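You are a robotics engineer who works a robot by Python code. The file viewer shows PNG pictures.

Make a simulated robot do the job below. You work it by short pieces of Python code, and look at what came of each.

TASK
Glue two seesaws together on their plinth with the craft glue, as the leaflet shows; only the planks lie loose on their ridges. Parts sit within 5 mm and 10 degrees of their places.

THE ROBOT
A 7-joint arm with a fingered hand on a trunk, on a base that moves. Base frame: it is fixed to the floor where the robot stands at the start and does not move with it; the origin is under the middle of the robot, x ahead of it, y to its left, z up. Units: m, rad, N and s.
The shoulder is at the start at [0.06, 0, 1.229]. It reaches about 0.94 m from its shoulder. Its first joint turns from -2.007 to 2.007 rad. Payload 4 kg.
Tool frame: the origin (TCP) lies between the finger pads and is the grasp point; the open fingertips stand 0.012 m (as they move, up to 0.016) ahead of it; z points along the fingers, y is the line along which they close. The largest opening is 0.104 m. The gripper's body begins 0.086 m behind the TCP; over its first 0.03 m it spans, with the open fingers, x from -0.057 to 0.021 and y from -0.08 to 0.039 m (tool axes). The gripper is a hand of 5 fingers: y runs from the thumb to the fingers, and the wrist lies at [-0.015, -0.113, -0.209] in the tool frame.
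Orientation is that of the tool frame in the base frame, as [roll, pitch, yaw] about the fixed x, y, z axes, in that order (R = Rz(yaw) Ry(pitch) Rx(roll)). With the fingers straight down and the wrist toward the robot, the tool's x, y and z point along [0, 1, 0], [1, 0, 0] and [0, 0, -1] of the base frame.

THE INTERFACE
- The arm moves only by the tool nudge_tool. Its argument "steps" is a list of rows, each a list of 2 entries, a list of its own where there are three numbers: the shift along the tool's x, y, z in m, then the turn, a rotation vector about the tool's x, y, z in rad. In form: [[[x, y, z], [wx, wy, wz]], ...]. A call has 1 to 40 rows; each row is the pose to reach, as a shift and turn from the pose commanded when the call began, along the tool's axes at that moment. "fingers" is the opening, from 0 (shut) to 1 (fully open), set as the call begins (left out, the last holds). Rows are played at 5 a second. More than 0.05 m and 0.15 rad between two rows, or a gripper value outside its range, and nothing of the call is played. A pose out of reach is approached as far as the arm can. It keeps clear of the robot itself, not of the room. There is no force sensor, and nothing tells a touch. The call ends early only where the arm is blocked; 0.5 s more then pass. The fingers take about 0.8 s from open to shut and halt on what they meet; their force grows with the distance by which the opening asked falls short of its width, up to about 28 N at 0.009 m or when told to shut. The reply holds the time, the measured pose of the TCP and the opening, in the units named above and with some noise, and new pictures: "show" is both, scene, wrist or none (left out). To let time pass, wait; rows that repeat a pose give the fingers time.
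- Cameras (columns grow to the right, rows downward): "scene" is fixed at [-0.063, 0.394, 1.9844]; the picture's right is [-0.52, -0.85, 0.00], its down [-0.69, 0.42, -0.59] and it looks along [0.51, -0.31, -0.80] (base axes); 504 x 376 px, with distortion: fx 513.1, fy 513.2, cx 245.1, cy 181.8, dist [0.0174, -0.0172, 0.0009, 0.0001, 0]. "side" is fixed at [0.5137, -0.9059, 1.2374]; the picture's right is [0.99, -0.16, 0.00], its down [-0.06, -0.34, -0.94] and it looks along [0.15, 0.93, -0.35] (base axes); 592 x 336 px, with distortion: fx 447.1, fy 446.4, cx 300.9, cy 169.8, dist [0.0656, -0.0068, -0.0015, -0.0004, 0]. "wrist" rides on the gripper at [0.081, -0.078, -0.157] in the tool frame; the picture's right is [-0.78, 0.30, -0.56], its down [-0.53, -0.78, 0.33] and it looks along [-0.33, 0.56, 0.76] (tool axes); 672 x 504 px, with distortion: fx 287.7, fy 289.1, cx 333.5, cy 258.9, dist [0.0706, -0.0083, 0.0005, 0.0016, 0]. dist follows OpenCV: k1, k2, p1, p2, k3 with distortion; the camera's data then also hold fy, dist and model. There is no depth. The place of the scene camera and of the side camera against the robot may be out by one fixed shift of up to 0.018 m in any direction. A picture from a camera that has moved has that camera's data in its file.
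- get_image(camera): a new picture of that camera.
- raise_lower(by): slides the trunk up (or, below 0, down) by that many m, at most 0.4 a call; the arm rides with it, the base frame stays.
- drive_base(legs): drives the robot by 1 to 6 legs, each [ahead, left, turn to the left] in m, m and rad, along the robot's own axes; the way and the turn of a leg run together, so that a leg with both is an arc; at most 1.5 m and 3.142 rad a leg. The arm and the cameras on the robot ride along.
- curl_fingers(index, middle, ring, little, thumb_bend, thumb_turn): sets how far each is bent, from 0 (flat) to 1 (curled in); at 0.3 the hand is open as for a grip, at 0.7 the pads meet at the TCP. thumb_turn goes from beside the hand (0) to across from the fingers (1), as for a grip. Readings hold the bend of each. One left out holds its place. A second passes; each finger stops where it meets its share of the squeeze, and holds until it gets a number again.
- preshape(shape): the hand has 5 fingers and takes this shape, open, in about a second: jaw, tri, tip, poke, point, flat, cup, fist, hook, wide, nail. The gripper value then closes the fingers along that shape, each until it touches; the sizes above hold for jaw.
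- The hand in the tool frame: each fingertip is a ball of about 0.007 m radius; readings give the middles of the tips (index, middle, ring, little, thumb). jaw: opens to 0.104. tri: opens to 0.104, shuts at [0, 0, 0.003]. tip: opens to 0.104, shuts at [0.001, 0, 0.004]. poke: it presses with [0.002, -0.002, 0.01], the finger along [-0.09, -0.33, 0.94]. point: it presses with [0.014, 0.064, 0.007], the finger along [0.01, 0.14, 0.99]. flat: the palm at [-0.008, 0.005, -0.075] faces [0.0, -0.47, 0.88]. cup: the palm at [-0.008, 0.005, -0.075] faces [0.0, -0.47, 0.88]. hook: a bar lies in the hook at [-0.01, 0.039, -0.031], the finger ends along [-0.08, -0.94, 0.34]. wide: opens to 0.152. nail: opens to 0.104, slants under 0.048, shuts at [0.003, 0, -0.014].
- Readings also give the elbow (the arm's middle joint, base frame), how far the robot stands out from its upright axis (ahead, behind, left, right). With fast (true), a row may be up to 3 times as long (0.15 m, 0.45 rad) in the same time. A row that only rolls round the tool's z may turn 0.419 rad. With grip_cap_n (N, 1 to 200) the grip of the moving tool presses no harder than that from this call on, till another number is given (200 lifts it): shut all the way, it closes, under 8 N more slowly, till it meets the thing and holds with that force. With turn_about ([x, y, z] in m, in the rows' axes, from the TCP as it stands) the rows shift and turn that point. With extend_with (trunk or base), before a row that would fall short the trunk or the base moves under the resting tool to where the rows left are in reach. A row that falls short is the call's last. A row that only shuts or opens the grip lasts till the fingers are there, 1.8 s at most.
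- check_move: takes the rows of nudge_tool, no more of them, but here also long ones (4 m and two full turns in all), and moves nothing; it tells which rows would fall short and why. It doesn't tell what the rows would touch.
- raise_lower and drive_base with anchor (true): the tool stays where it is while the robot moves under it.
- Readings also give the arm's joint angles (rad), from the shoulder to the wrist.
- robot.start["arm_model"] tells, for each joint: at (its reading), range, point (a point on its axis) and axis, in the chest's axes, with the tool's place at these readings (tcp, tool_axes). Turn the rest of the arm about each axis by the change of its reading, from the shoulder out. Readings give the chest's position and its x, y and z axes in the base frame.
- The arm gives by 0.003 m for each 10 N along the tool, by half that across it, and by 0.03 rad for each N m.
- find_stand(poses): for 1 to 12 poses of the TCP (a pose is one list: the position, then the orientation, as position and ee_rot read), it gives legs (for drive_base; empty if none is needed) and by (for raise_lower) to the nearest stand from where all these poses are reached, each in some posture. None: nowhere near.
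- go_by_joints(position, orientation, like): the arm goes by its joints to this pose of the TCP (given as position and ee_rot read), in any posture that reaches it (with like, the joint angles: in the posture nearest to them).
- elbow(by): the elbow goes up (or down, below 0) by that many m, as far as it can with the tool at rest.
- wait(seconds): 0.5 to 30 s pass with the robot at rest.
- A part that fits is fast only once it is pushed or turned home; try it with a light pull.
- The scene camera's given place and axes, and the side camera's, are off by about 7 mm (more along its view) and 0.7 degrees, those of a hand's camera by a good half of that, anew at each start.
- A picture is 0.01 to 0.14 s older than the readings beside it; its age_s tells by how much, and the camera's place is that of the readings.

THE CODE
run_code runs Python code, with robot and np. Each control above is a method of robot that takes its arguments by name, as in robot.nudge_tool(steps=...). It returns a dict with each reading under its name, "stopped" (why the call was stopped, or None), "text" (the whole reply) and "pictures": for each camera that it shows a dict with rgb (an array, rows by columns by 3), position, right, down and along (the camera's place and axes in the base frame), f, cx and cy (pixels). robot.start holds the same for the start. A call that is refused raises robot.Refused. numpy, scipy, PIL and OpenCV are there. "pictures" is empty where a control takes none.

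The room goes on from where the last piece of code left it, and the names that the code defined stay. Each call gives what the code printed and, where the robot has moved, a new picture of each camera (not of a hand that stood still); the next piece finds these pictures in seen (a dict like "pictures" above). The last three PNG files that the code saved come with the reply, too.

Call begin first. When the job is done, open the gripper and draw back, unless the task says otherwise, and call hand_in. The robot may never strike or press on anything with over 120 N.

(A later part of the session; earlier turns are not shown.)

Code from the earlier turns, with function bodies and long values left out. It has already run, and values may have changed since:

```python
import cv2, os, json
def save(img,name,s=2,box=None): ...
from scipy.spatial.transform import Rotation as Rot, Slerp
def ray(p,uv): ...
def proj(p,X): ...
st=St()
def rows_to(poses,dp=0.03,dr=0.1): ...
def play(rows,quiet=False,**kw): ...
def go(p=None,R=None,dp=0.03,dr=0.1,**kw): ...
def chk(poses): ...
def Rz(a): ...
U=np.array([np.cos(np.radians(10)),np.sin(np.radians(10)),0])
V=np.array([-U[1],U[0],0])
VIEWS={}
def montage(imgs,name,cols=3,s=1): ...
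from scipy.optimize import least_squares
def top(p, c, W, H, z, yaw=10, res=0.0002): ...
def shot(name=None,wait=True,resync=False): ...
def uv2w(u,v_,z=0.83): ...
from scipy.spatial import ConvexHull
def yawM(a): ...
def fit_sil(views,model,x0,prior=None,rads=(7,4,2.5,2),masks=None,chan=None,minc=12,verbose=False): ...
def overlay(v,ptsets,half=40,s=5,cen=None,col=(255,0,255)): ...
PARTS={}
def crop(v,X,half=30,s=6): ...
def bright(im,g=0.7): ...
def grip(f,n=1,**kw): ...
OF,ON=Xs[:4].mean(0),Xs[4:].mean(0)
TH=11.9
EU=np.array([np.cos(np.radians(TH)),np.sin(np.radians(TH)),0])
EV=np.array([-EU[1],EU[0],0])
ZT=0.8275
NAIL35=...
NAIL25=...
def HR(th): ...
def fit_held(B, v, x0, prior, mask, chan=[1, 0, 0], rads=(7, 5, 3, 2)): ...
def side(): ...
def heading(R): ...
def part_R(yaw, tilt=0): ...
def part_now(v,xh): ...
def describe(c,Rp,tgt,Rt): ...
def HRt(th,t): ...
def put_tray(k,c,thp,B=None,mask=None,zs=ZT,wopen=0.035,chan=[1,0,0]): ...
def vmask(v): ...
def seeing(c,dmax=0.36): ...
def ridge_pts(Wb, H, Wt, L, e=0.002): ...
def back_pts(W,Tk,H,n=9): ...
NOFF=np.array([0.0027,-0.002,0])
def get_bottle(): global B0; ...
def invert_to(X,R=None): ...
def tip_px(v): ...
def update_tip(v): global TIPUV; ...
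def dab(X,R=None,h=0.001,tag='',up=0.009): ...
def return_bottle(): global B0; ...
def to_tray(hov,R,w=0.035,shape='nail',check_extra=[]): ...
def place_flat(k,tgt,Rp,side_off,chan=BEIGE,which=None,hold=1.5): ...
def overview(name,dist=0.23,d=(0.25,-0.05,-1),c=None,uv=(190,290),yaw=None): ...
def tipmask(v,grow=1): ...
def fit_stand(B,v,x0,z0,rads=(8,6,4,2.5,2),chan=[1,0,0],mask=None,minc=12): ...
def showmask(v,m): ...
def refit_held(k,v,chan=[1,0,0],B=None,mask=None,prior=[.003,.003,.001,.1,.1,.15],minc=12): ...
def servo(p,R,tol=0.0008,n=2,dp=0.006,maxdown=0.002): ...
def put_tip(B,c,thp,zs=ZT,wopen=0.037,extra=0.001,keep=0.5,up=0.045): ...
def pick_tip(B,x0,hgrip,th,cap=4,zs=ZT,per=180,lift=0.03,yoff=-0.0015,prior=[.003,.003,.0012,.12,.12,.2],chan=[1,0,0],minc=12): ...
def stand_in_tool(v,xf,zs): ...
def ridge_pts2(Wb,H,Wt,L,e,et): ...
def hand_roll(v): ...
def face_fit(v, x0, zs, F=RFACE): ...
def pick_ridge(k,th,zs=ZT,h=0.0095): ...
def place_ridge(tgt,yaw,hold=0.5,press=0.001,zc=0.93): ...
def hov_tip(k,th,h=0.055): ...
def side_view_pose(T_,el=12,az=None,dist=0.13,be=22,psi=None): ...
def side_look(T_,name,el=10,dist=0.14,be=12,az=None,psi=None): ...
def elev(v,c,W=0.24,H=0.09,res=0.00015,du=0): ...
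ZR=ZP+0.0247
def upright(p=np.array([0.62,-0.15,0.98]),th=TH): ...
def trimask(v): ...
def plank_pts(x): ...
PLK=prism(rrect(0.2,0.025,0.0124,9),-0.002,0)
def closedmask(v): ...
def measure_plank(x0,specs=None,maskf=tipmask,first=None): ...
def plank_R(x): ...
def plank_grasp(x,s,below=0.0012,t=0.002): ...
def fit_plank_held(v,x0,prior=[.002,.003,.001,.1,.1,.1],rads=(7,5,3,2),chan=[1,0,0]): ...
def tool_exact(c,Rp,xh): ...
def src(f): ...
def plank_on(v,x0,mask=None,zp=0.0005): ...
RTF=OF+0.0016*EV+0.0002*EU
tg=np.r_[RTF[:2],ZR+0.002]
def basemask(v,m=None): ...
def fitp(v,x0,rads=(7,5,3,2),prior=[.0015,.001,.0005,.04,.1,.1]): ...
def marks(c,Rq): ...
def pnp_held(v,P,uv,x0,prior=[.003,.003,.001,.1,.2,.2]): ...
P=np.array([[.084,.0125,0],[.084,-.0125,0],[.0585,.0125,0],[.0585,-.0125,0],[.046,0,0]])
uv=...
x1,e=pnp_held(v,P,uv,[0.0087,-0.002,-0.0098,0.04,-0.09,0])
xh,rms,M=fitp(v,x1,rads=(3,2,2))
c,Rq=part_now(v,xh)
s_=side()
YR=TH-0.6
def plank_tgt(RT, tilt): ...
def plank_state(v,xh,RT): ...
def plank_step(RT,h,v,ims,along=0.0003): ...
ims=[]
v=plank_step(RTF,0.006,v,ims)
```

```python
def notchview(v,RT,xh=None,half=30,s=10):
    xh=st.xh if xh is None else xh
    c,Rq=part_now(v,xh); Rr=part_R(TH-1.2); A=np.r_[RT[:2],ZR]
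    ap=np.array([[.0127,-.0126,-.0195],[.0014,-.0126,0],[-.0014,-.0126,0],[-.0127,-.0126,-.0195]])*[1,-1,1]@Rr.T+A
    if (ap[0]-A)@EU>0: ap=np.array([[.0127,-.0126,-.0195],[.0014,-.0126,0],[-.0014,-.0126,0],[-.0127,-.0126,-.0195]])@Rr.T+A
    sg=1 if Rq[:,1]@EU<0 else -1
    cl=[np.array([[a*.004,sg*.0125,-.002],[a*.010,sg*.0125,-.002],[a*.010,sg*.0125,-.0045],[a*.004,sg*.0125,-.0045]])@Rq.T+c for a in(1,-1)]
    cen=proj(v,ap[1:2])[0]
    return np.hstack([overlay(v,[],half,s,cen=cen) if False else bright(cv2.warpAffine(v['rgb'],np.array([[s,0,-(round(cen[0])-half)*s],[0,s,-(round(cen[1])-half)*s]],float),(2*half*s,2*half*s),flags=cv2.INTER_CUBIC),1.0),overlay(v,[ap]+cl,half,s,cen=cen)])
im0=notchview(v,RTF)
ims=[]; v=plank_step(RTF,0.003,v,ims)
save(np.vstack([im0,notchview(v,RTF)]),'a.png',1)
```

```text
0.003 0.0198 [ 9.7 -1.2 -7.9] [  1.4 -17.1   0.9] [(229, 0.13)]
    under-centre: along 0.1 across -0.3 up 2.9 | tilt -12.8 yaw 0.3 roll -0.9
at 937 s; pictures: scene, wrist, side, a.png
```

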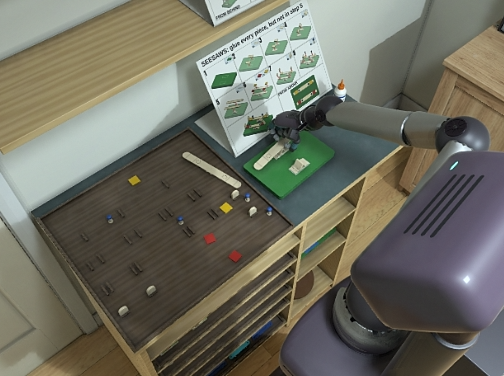

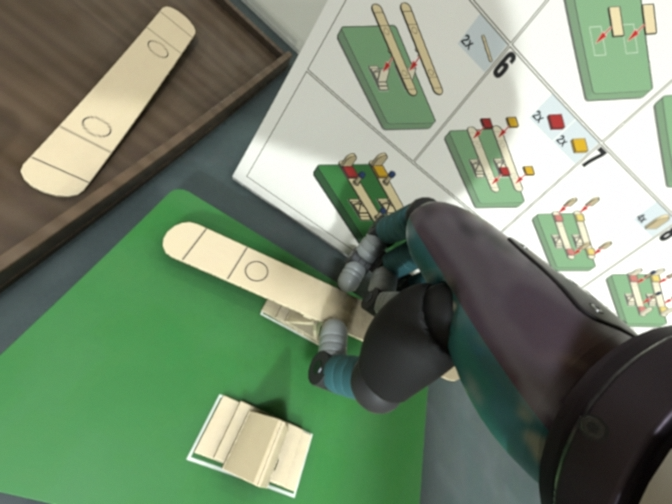

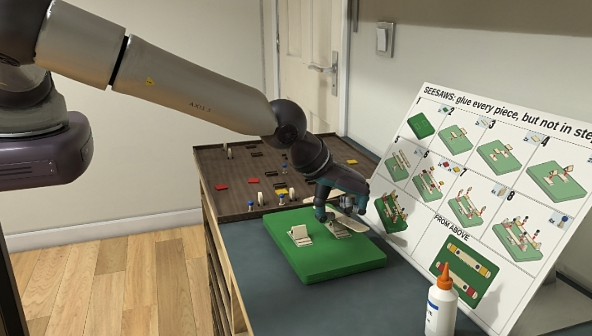

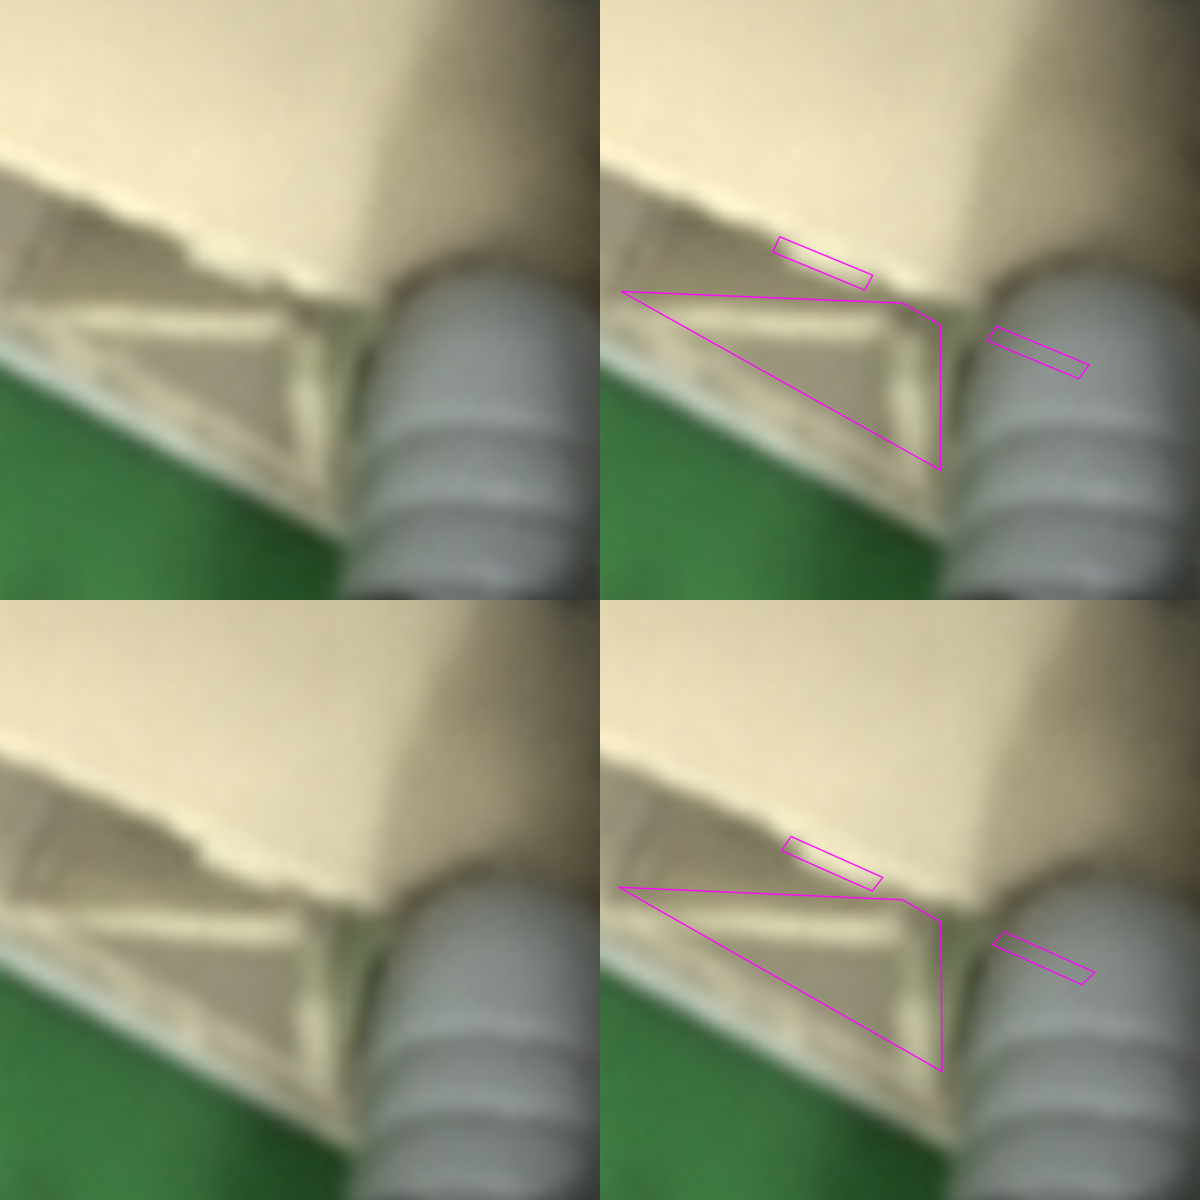

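```python
ims=[]; v=plank_step(RTF,0.0012,v,ims,along=0.0011); im0=notchview(v,RTF)
save(im0,'a.png',1)
```

```text
0.0012 0.0198 [ 9.7 -1.  -8. ] [  1.2 -15.7   0.9] [(231, 0.13)]
    under-centre: along 0.5 across 1.1 up 2.0 | tilt -11.4 yaw 0.4 roll -1.2
at 938 s; pictures: scene, wrist, side, a.png
```

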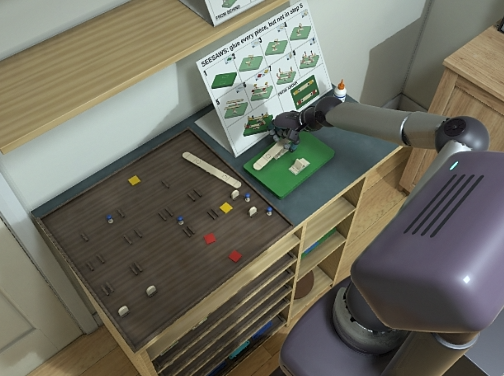

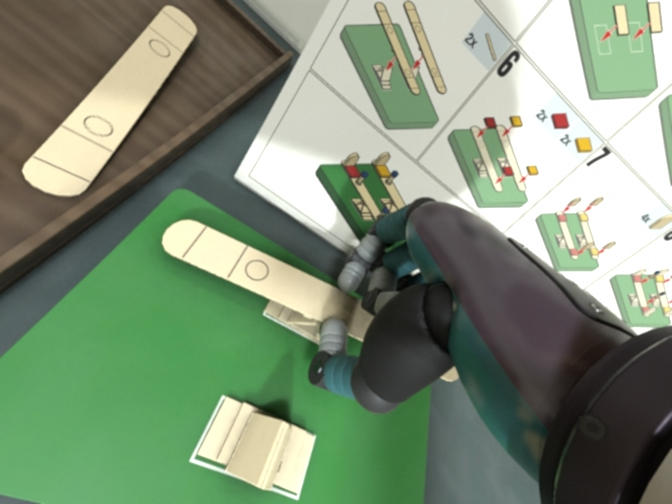

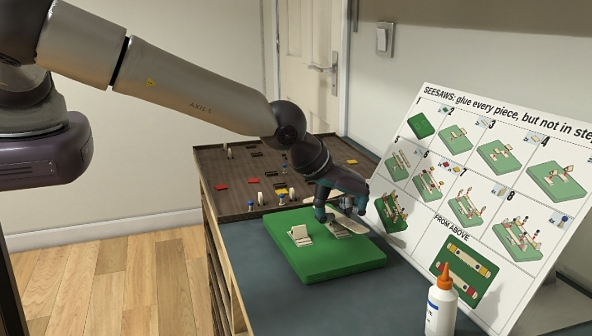

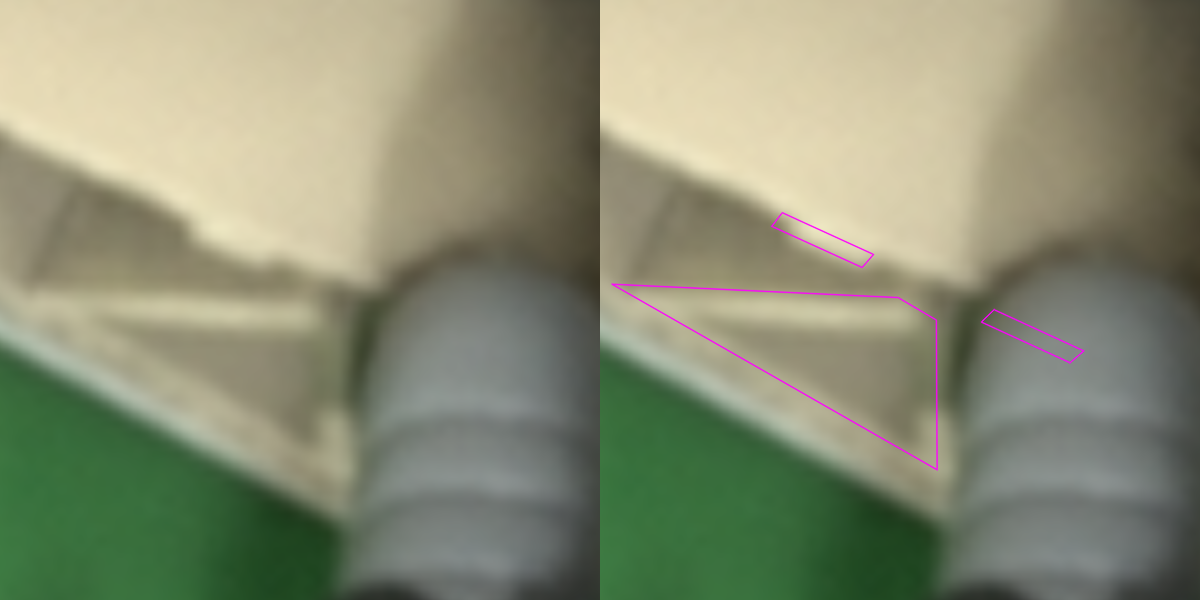

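```python
go(st.p-0.001*EU-[0,0,0.001],quiet=True); v=shot()
xh,rms,M=fitp(v,st.xh,rads=(6,4,3,2),prior=[.0005,.001,.0005,.04,.15,.1]); print(st.last['gripper_width'],np.round(xh[:3]*1000,1),np.round(np.degrees(xh[3:]),1),rms); print('   ',plank_state(v,xh,RTF)); st.xh=xh
save(notchview(v,RTF),'a.png',1)
c,Rq=part_now(v,xh); save(overlay(v,[M]+marks(c,Rq),110,3,cen=(262,285)),'b.png',1)
```

```text
0.0198 [ 9.6 -0.7 -8. ] [  0.5 -10.3   0.7] [(244, 0.14)]
    under-centre: along 1.5 across 0.2 up 0.4 | tilt -6.0 yaw 0.7 roll -1.8
at 939 s; pictures: scene, wrist, side, a.png, b.png
```

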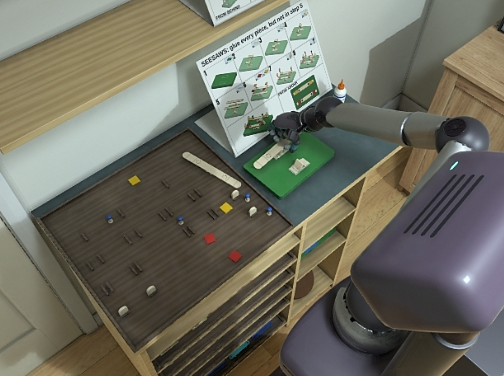

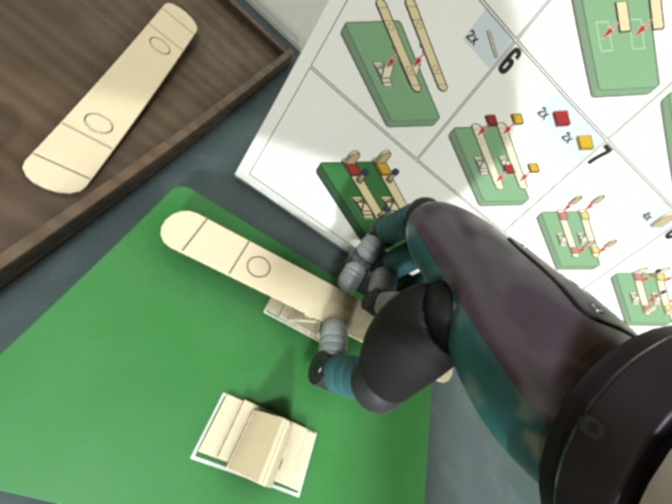

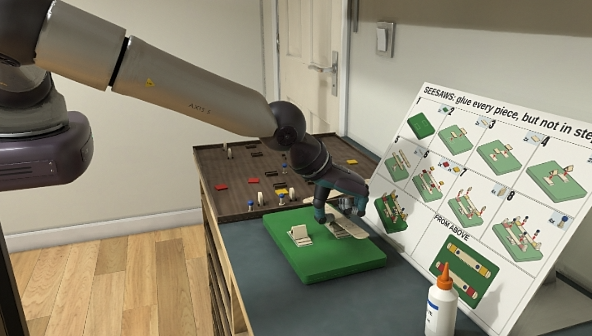

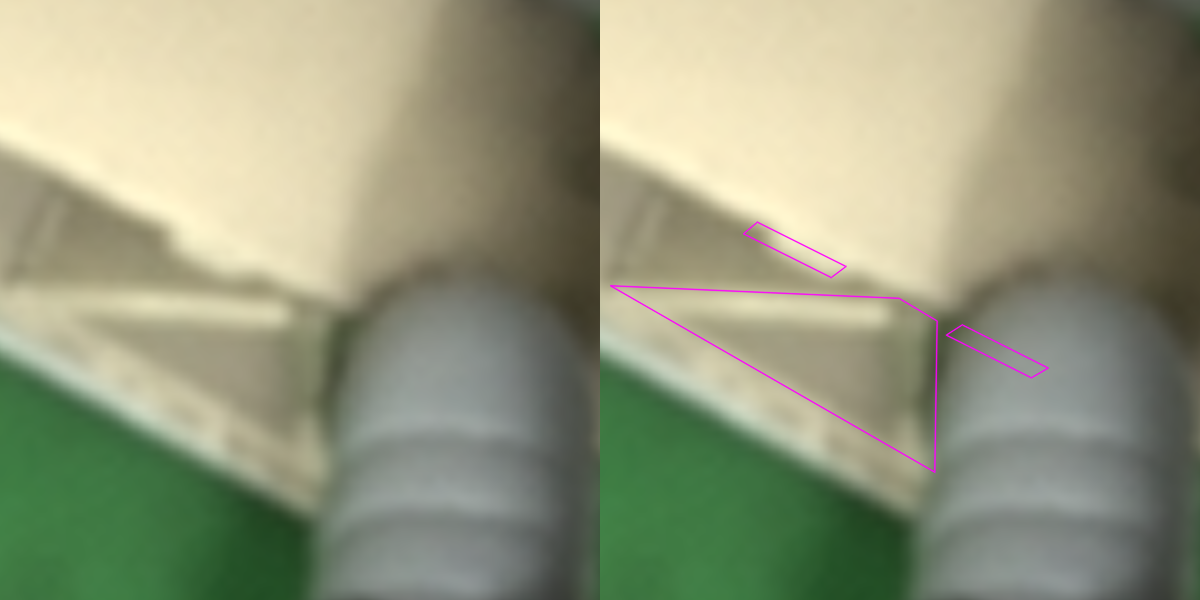

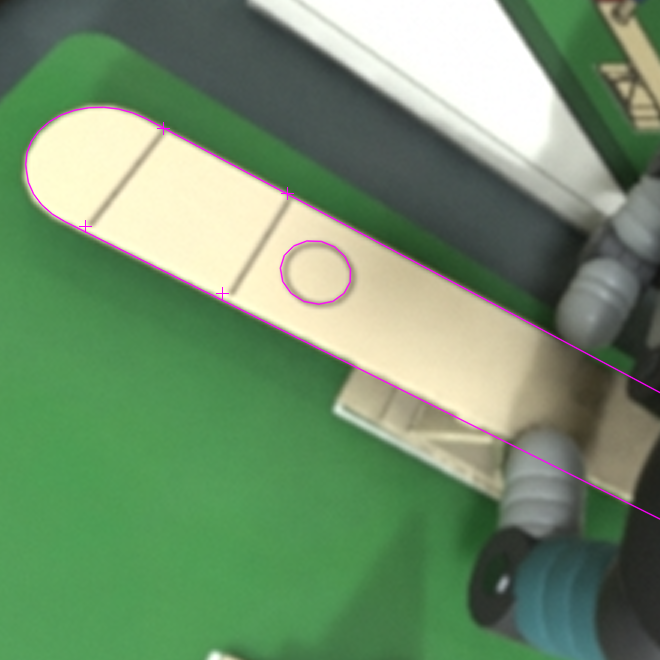

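```python
go(st.p-0.0003*EV-[0,0,0.0006],quiet=True); v=shot()
xh,rms,M=fitp(v,st.xh,rads=(8,5,3,2),prior=[.0005,.001,.0005,.04,.15,.1]); print(st.last['gripper_width'],np.round(xh[:3]*1000,1),np.round(np.degrees(xh[3:]),1),rms); print('   ',plank_state(v,xh,RTF)); st.xh=xh
im0=notchview(v,RTF)
r=grip(0.036/0.104); robot.wait(seconds=1); v=shot()
def fit_on_ridge(v,RT,mask=None,tilts=(-14,-7,0,7,14),rads=(7,5,3,2),x0=None):
    # along, across, yaw, tilt (+ = left up), up
    mask=basemask(v,NAIL35 if mask is None else mask)
    def pose(x):
        Rp=part_R(YR+np.degrees(x[2]),np.degrees(x[3])); return np.r_[RT[:2],ZR+0.0014*abs(np.sin(x[3]))+x[4]]+x[0]*EV+x[1]*EU+Rp[:,2]*0.002,Rp
    model=lambda x: PLK@pose(x)[1].T+pose(x)[0]
    out=[]
    for t in tilts:
        x,rms=fit_sil([v],model,[0,0,0,np.radians(t),0] if x0 is None else x0,prior=[.001,.002,.03,.1,.0005],masks=mask,chan=[1,0,0],rads=rads)
        out.append((rms[0][0]/(rms[0][1]+0.15),x,rms))
    _,x,rms=max(out,key=lambda a:a[0])
    print('plank along %.1f across %.1f yaw %.1f tilt %.1f up %.1f'%(x[0]*1e3,x[1]*1e3,np.degrees(x[2]),np.degrees(x[3]),x[4]*1e3),rms)
    return x,pose(x)
x,(c,Rq)=fit_on_ridge(v,RTF)
save(np.vstack([im0,notchview(v,RTF)]),'a.png',1)
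save(overlay(v,[PLK@Rq.T+c]+marks(c,Rq),110,3,cen=(262,285)),'b.png',1)
```

```text
0.0198 [ 9.7 -0.6 -8.1] [  0.4 -10.    0.7] [(243, 0.14)]
    under-centre: along 0.9 across 0.2 up 0.2 | tilt -5.7 yaw 0.8 roll -1.8
plank along 0.7 across -0.4 yaw 2.0 tilt 2.1 up -0.7 [(234, 0.08)]
at 943 s; pictures: scene, wrist, side, a.png, b.png
```

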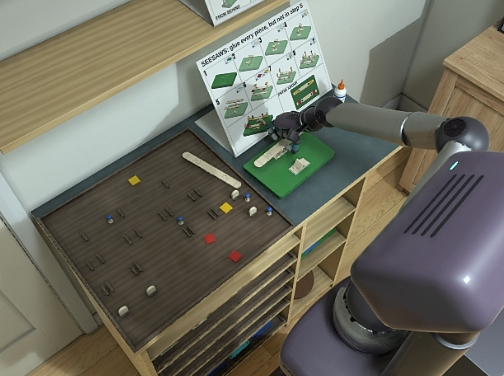

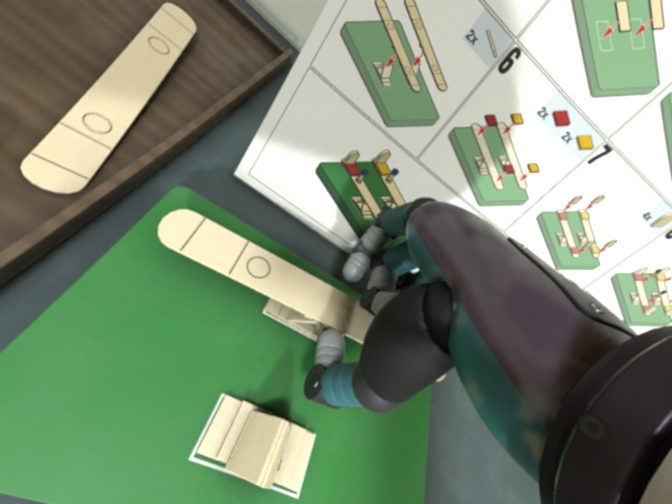

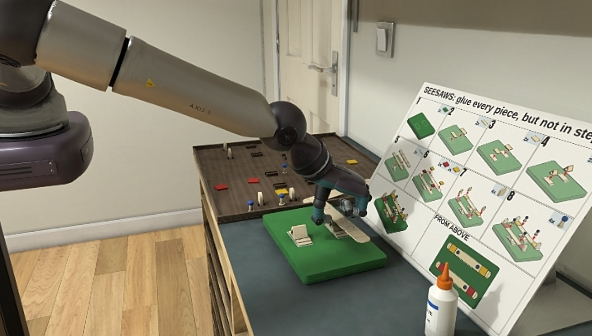

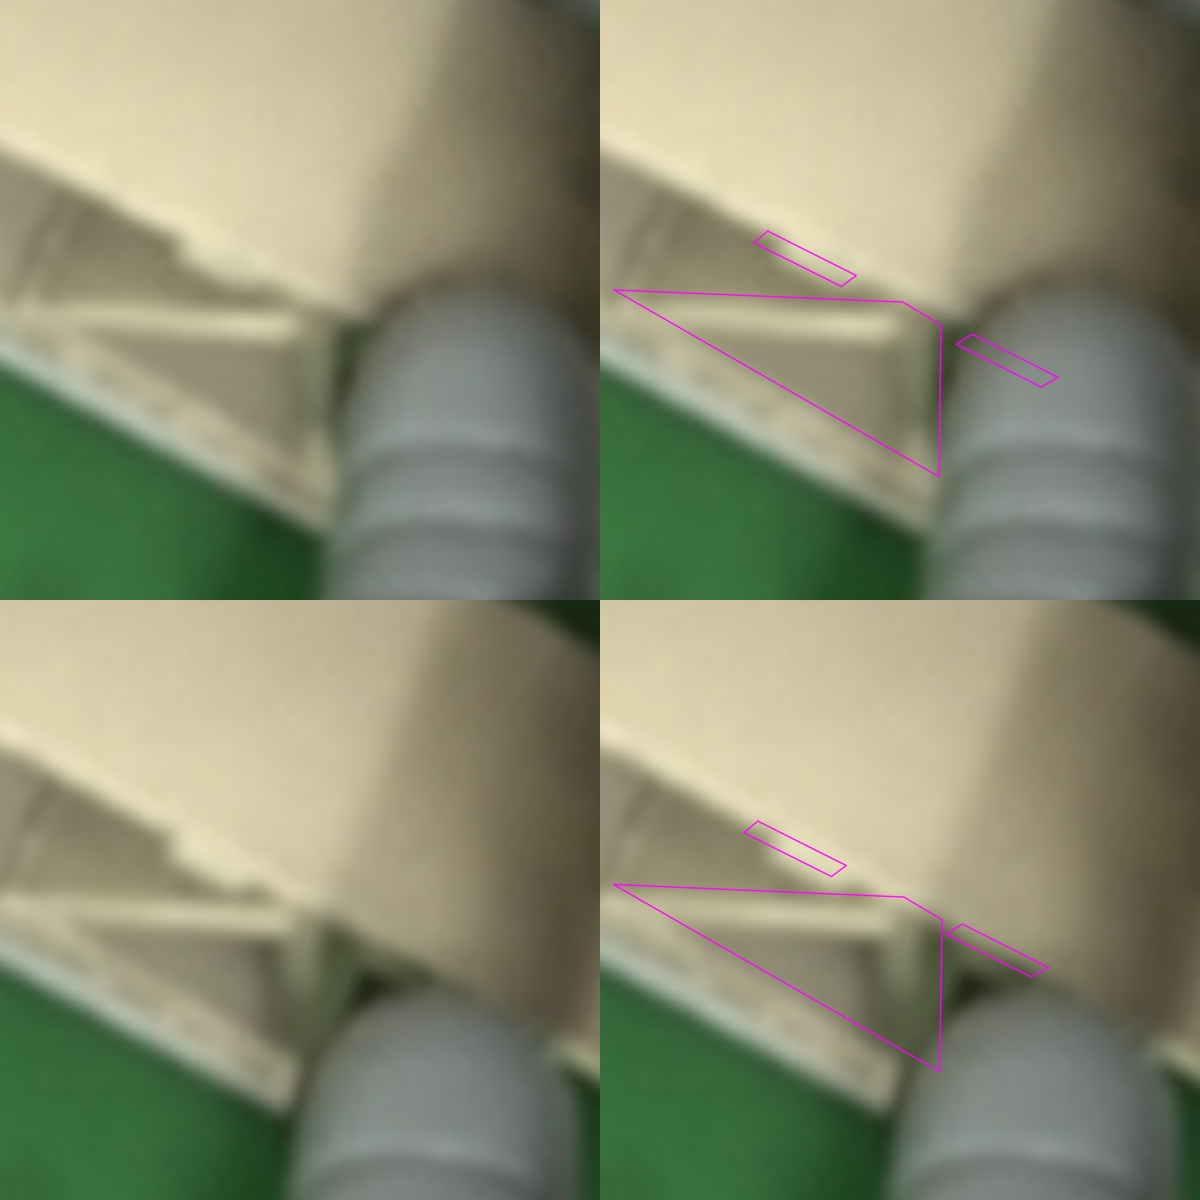

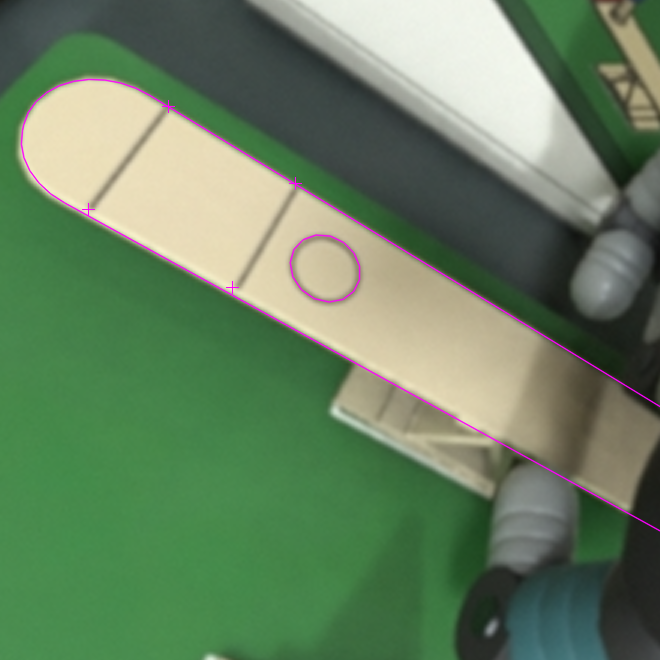

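```python
go(st.p+[0,0,0.03],dp=0.006,quiet=True); v=shot('pk2'); x,(c,Rq)=fit_on_ridge(v,RTF); v['mask']=NAIL35
im0=overlay(v,[PLK@Rq.T+c]+marks(c,Rq),110,3,cen=(262,285))
xB=PARTS['pB'][:4].copy(); xB=np.array([xB[0],xB[1],0.832,xB[3],0,0])
R=HR(-66.5); hov=np.array([xB[0],xB[1],0.885])+0.01*V
path=[(np.r_[st.p[:2],0.93],st.R),(np.array([0.68,-0.05,0.93]),HR(-20)),(np.r_[hov[:2],0.92],R),(hov,R)]
c_=chk(path+[(np.r_[xB[:2],0.82],R)]); print(c_); assert c_.startswith('every')
r=play(rows_to(path,0.03,0.12)); print(r['joint angles'],r['elbow']); v=shot('pk3',resync=True); v['mask']=NAIL35
x,rms=fit_sil([v,VIEWS['pk2']],plank_pts,xB,prior=[.005,.005,.001,.1,.005,.005],masks=[NAIL35,NAIL35],rads=(9,7,5,3,2)); print(x[:3],np.degrees(x[3:]),rms)
save(im0,'a.png',1); save(bright(overlay(v,[plank_pts(x)],170,3,cen=(260,280))),'b.png',1)
```

```text
plank along 0.1 across -0.2 yaw 2.7 tilt -1.8 up -0.2 [(221, 0.14)]
every row is in reach
fingertips at the last pose, as now bent (base frame): [[0.774, -0.023, 0.831], [0.752, -0.001, 0.865], [0.736, -0.004, 0.874], [0.725, -0.008, 0.88], [0.753, 0.024, 0.833]]
t 952.3 pos [0.7594 0.0107 0.8824] err mm [-1.   1.8 -2.6] rot 0.0049 w 0.0354
[0.031, 0.976, 0.133, 1.272, -0.939, 0.993, 1.943] [0.4351, 0.0253, 1.3077]
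[ 0.7618 -0.0015  0.8341] [24.0472  2.1859  9.6782] [(247, 0.14), (322, 0.28)]
at 953 s; pictures: scene, wrist, side, a.png, b.png
```

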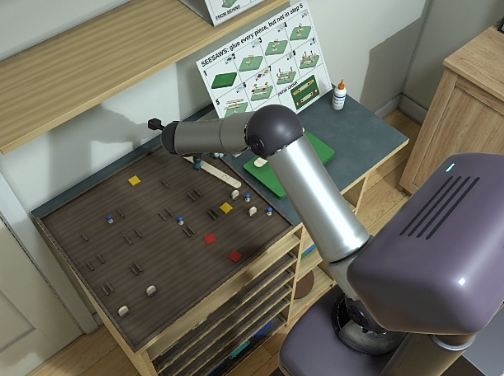

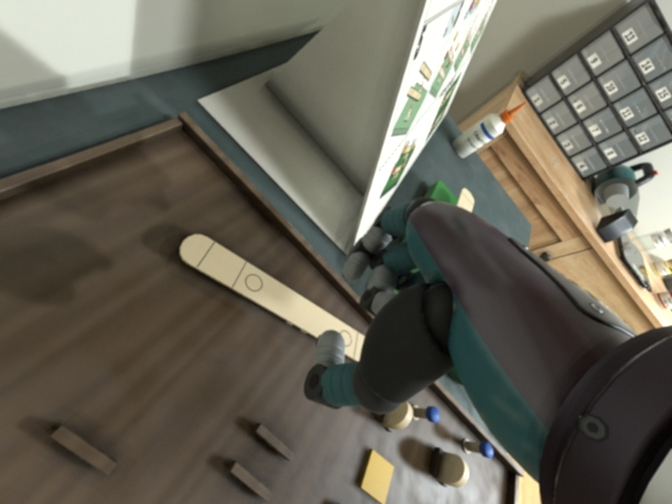

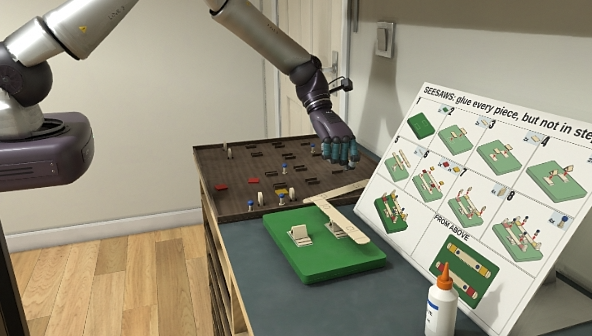

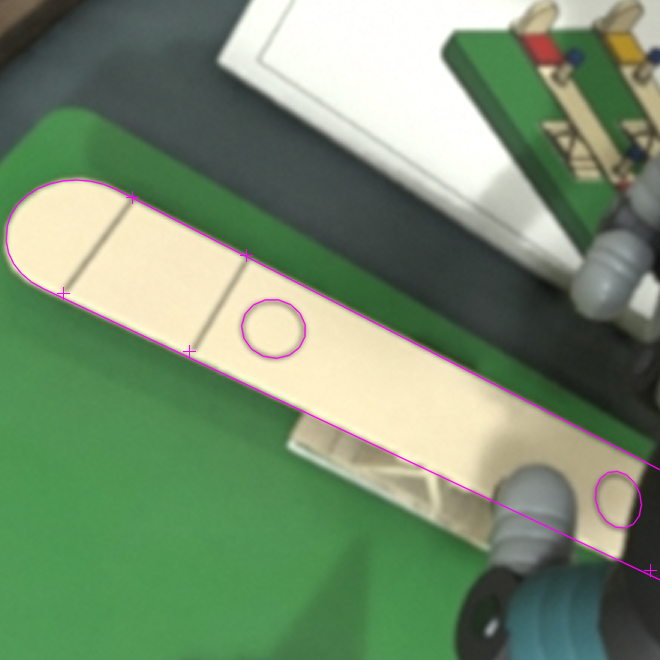

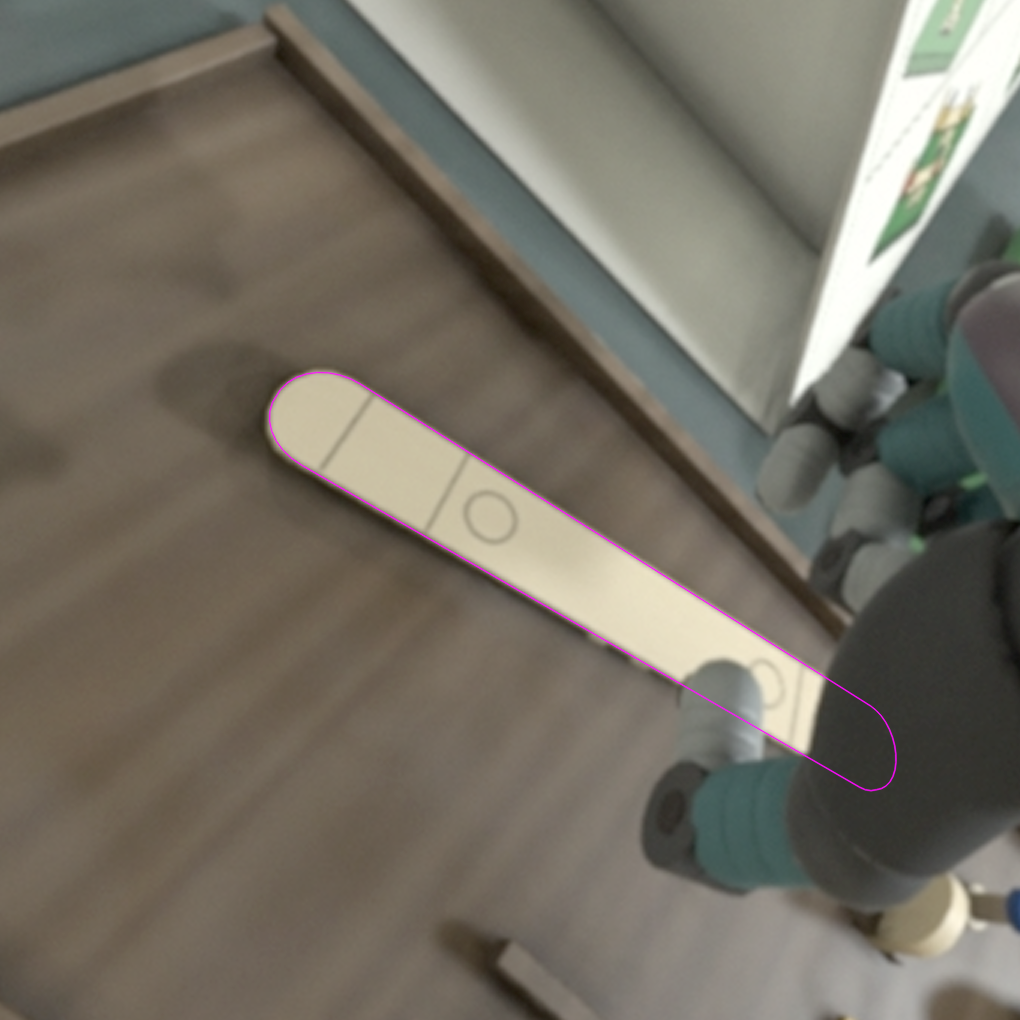

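```python
vs=[VIEWS['pk3'],VIEWS['pk2'],VIEWS['pk1']]
mdl=lambda x: plank_pts(np.r_[x,0])
x,rms=fit_sil(vs,mdl,x[:5],prior=[.005,.005,.003,.1,.05],masks=[NAIL35]*3,rads=(4,3,2),chan=[1,0,0]); print(x[:3],np.degrees(x[3:]),rms)
xB=np.r_[x,0]
x1,rms=fit_sil(vs[:1],mdl,x[:5],prior=[.005,.005,.001,.1,.05],masks=[NAIL35],rads=(4,3,2),chan=[1,0,0]); print(x1[:3],np.degrees(x1[3:]),rms)
montage([bright(overlay(a,[plank_pts(xB)],110,3)) for a in vs[1:]],'a.png',cols=2)
# rim corner: outer top corner in both views
save(bright(crop(vs[0],uv2w(0.91,-0.175,0.835),25,12)),'b.png',1)
im,back,fwd=top(vs[0],xB[:2],0.16,0.26,0.8275,res=0.0003); im2,_,_=top(vs[1],xB[:2],0.16,0.26,0.8275,res=0.0003)
save(bright(np.hstack([im,im2])),'c.png',1); print(xB[:3]@U,xB[:3]@V)
```

```text
[ 0.7617 -0.0013  0.8347] [23.6361  2.1587] [(249, 1.14), (320, 0.63), (333, 0.64)]
[ 0.7662 -0.0077  0.8165] [24.2861  3.3046] [(248, 0.1)]
0.7498567833812436 -0.13354250332778014
at 953 s; pictures: a.png, b.png, c.png
```

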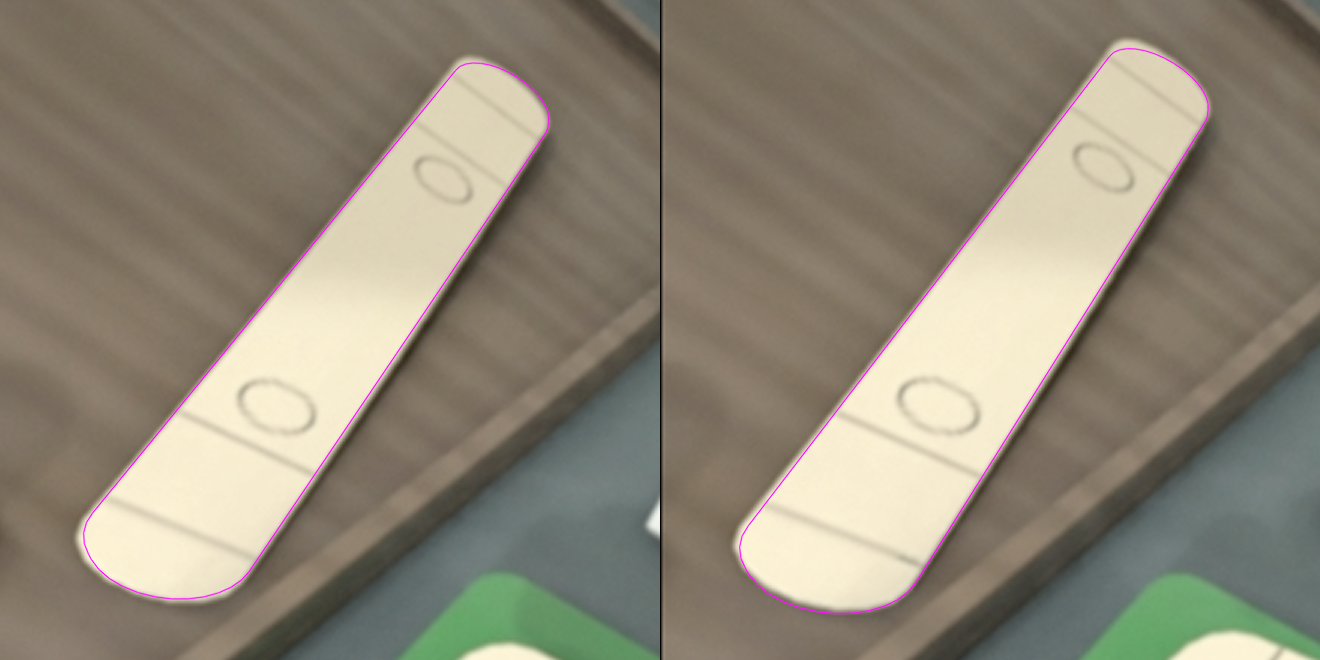

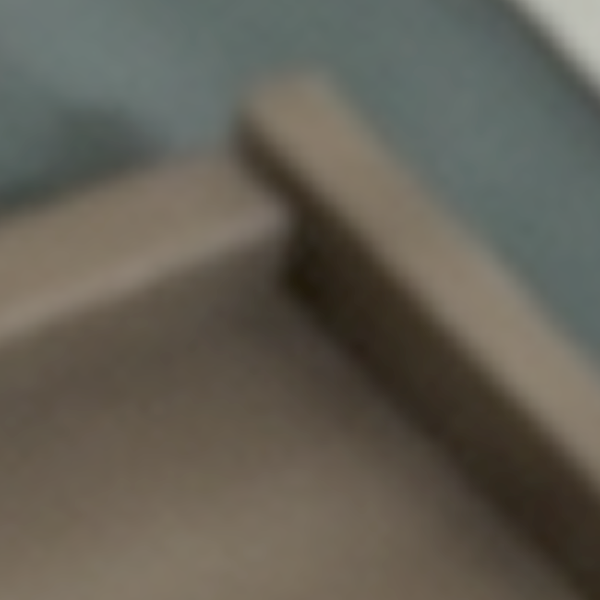

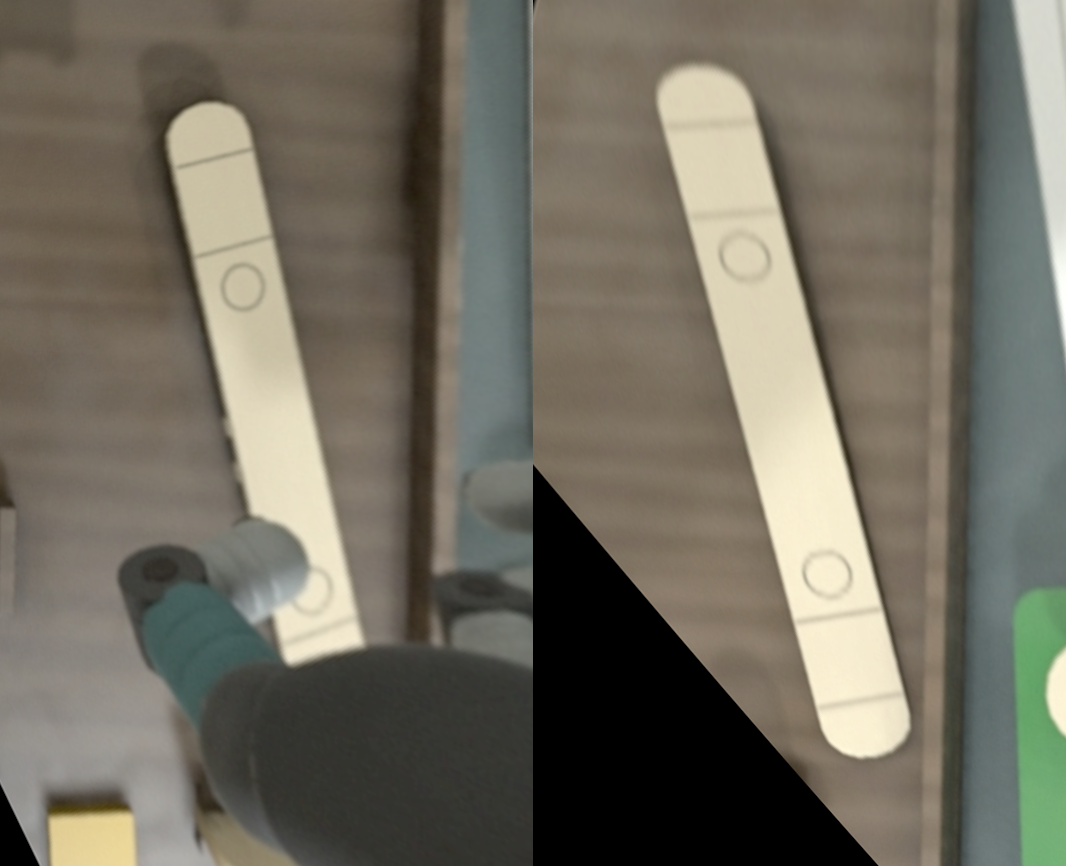

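```python
v=VIEWS['pk3']
x,rms=fit_sil(vs,plank_pts,np.r_[xB[:5],0.17],prior=[.005,.005,.003,.1,.05,.2],masks=[NAIL35]*3,rads=(4,3,2),chan=[1,0,0]); print(x[:3],np.degrees(x[3:]),rms); xB=x
def ontoolx(v,uv,xx):
    d=v['R'].T@ray(v,uv)[0]; o=v['R'].T@(v['position']-v['p']); return o+d*(xx-o[0])/d[0]
print(v['tips'][0],proj(v,v['p']+v['R']@v['tips'][0]))
im=bright(crop(v,v['p']+v['R']@np.array([0.003,0.04,-0.025]),45,10)); save(im,'a.png',1); print(proj(v,v['p']+v['R']@np.array([0.003,0.04,-0.025])))
for uv in [(354,267),(364,249),(374,237),(386,219),(398,218),(420,205)]:
    print(uv,[np.round(ontoolx(v,uv,xx)*1000,1) for xx in (0.002,0.006)])
```

```text
[ 0.762  -0.0014  0.8342] [24.0103  2.1788  9.8763] [(248, 0.15), (321, 0.39), (334, 0.44)]
[ 0.0029  0.0251 -0.0134] [[349.6189 269.9474]]
[[366.0707 246.3788]]
(354, 267) [array([  2. ,  27.1, -16.2]), array([  6. ,  21.7, -23.3])]
(364, 249) [array([  2. ,  40. , -21.7]), array([  6. ,  34. , -28.5])]
(374, 237) [array([  2. ,  46.7, -29.5]), array([  6. ,  40.4, -35.9])]
(386, 219) [array([  2. ,  58.5, -37.5]), array([  6. ,  51.6, -43.5])]
(398, 218) [array([  2. ,  51.8, -49.8]), array([  6. ,  45.3, -55.2])]
(420, 205) [array([  2. ,  51.8, -66.7]), array([  6. ,  45.2, -71.2])]
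at 953 s; pictures: a.png
```

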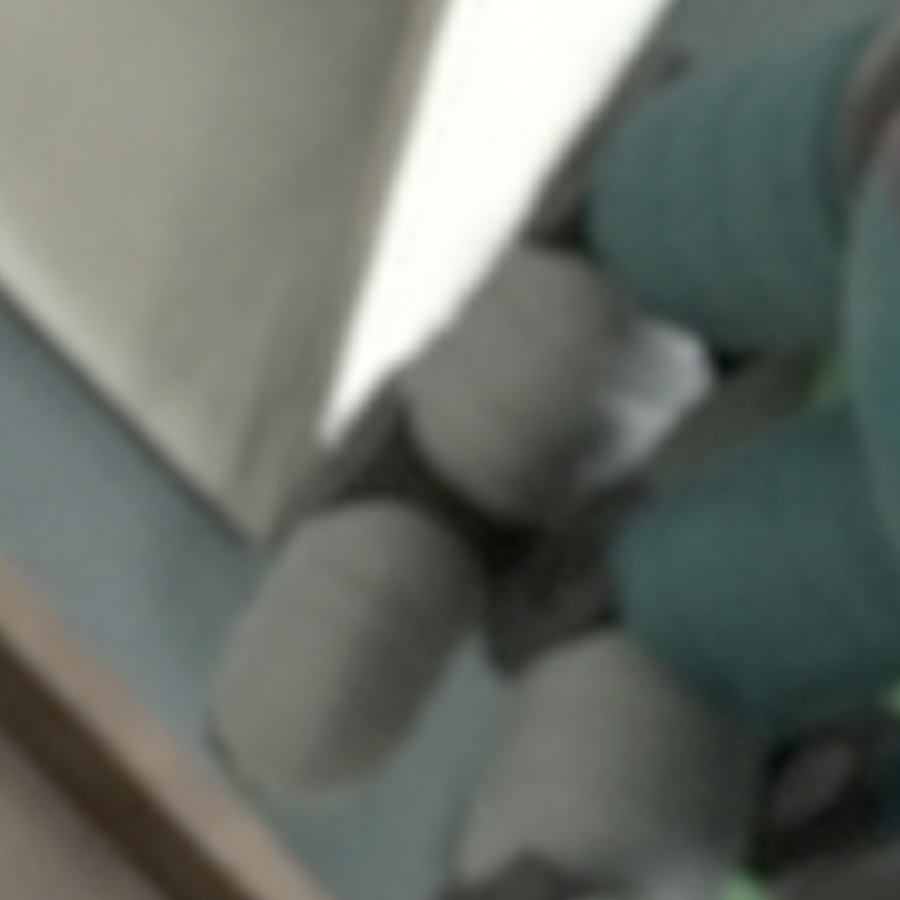

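```python
th=np.degrees(xB[3])-90; R=HR(th); ax=yawM(xB[3])[:,0]
pin=xB[:3]-0.006*ax
base=np.r_[pin[:2],0]-R@NOFF-0.0015*R[:,1]
go(base+[0,0,0.85],R,dp=0.012,quiet=True,fingers=0.032/0.104)
go(base+[0,0,0.834],R,dp=0.008,quiet=True); v=shot(); err=v['p']-st.p; print(err*1000,v['tips'][[0,4]])
x,rms=fit_sil([v],plank_pts,xB,prior=[.003,.003,.0003,.1,.005,.01],masks=NAIL35,rads=(5,3,2),chan=[1,0,0]); print(x[:3],np.degrees(x[3:]),rms,v['R'].T@(x[:3]-v['p'])*1000)
im0=bright(overlay(v,[plank_pts(x)],110,3,cen=(290,285)))
d=np.r_[(x[:3]-xB[:3])[:2],0]; d=np.clip(d,-0.002,0.002)
go(base+d+[0,0,ZT+0.0037-0.0077]-0.7*err,R,dp=0.003,quiet=True); v=shot(wait=False); print('nail h',(v['p'][2]+0.0077-ZT)*1000,(v['p']-st.p)*1000)
im1=bright(overlay(v,[plank_pts(x)],110,3,cen=(290,285)))
montage([im0,im1],'a.png',cols=2)
```

```text
[-0.7903 -0.5906  0.037 ] [[ 0.0021  0.023  -0.0135]
 [ 0.0022 -0.0233 -0.0151]]
[ 0.7618 -0.0013  0.8342] [24.3471  2.3864 10.898 ] [(292, 0.17)] [ 9.4876 -0.8995 -0.1534]
nail h 6.229807322298941 [ 0.7623 -0.9334  2.5557]
at 957 s; pictures: scene, wrist, side, a.png
```

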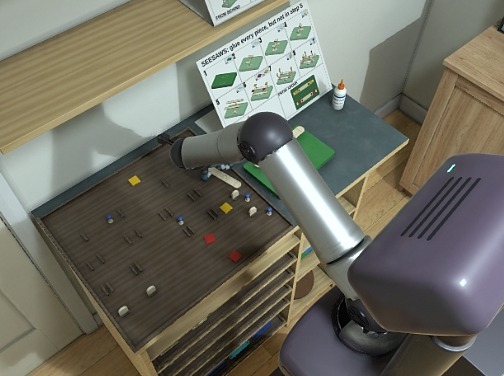

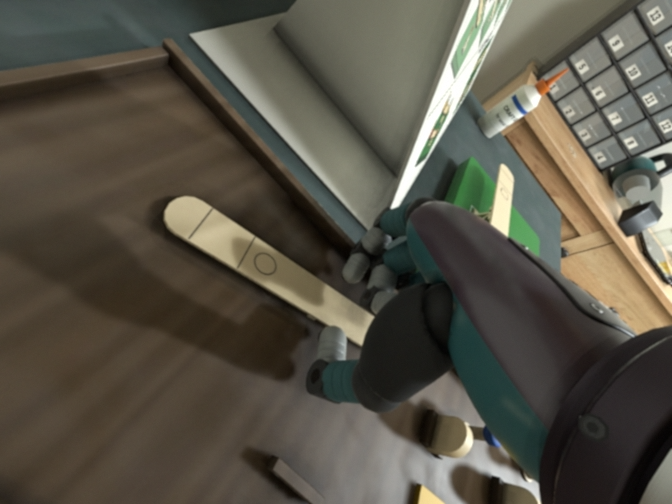

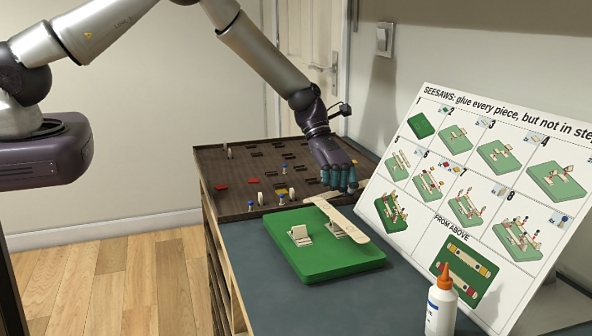

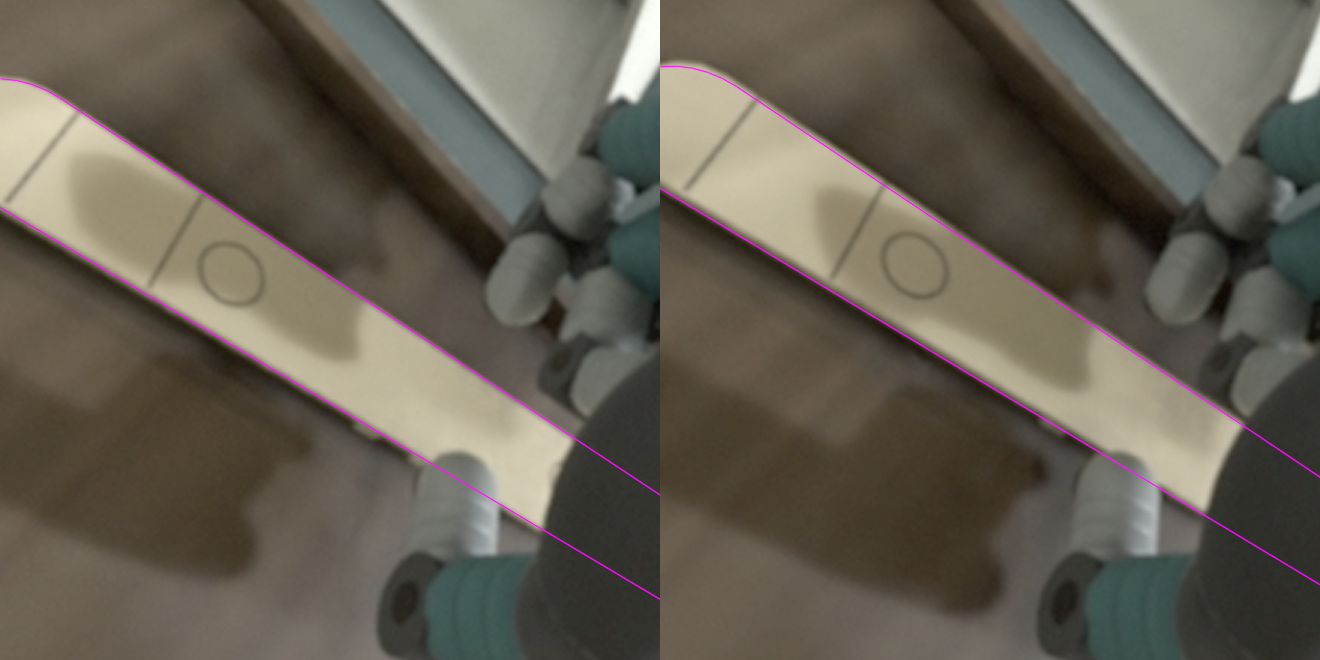

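```python
v=shot(); print('nail h',(v['p'][2]+0.0077-ZT)*1000,(v['p']-st.p)*1000,v['tips'][[0,4]],st.last['bend'])
go(st.p-0.002*st.R[:,1],quiet=True); v=shot(); print('nail h',(v['p'][2]+0.0077-ZT)*1000,(v['p']-st.p)*1000,v['tips'][[0,4]],st.last['bend'])
print(np.degrees(Rot.from_matrix(st.R.T@v['R']).as_rotvec()))
s_=side(); save(crop(s_,v['p'],40,12),'a.png',1)
```

```text
nail h 6.284019964184817 [ 0.8498 -1.128   2.6099] [[ 0.0021  0.0234 -0.0136]
 [ 0.0022 -0.0233 -0.0151]] [0.69, 0.93, 0.95, 0.96, 0.5, 1.0]
nail h 4.142674489419962 [1.3887 0.0535 0.4686] [[ 0.0019  0.0213 -0.014 ]
 [ 0.0022 -0.0233 -0.0151]] [0.71, 0.93, 0.95, 0.96, 0.5, 1.0]
[-0.3723 -0.1496  0.1553]
at 959 s; pictures: scene, wrist, side, a.png
```

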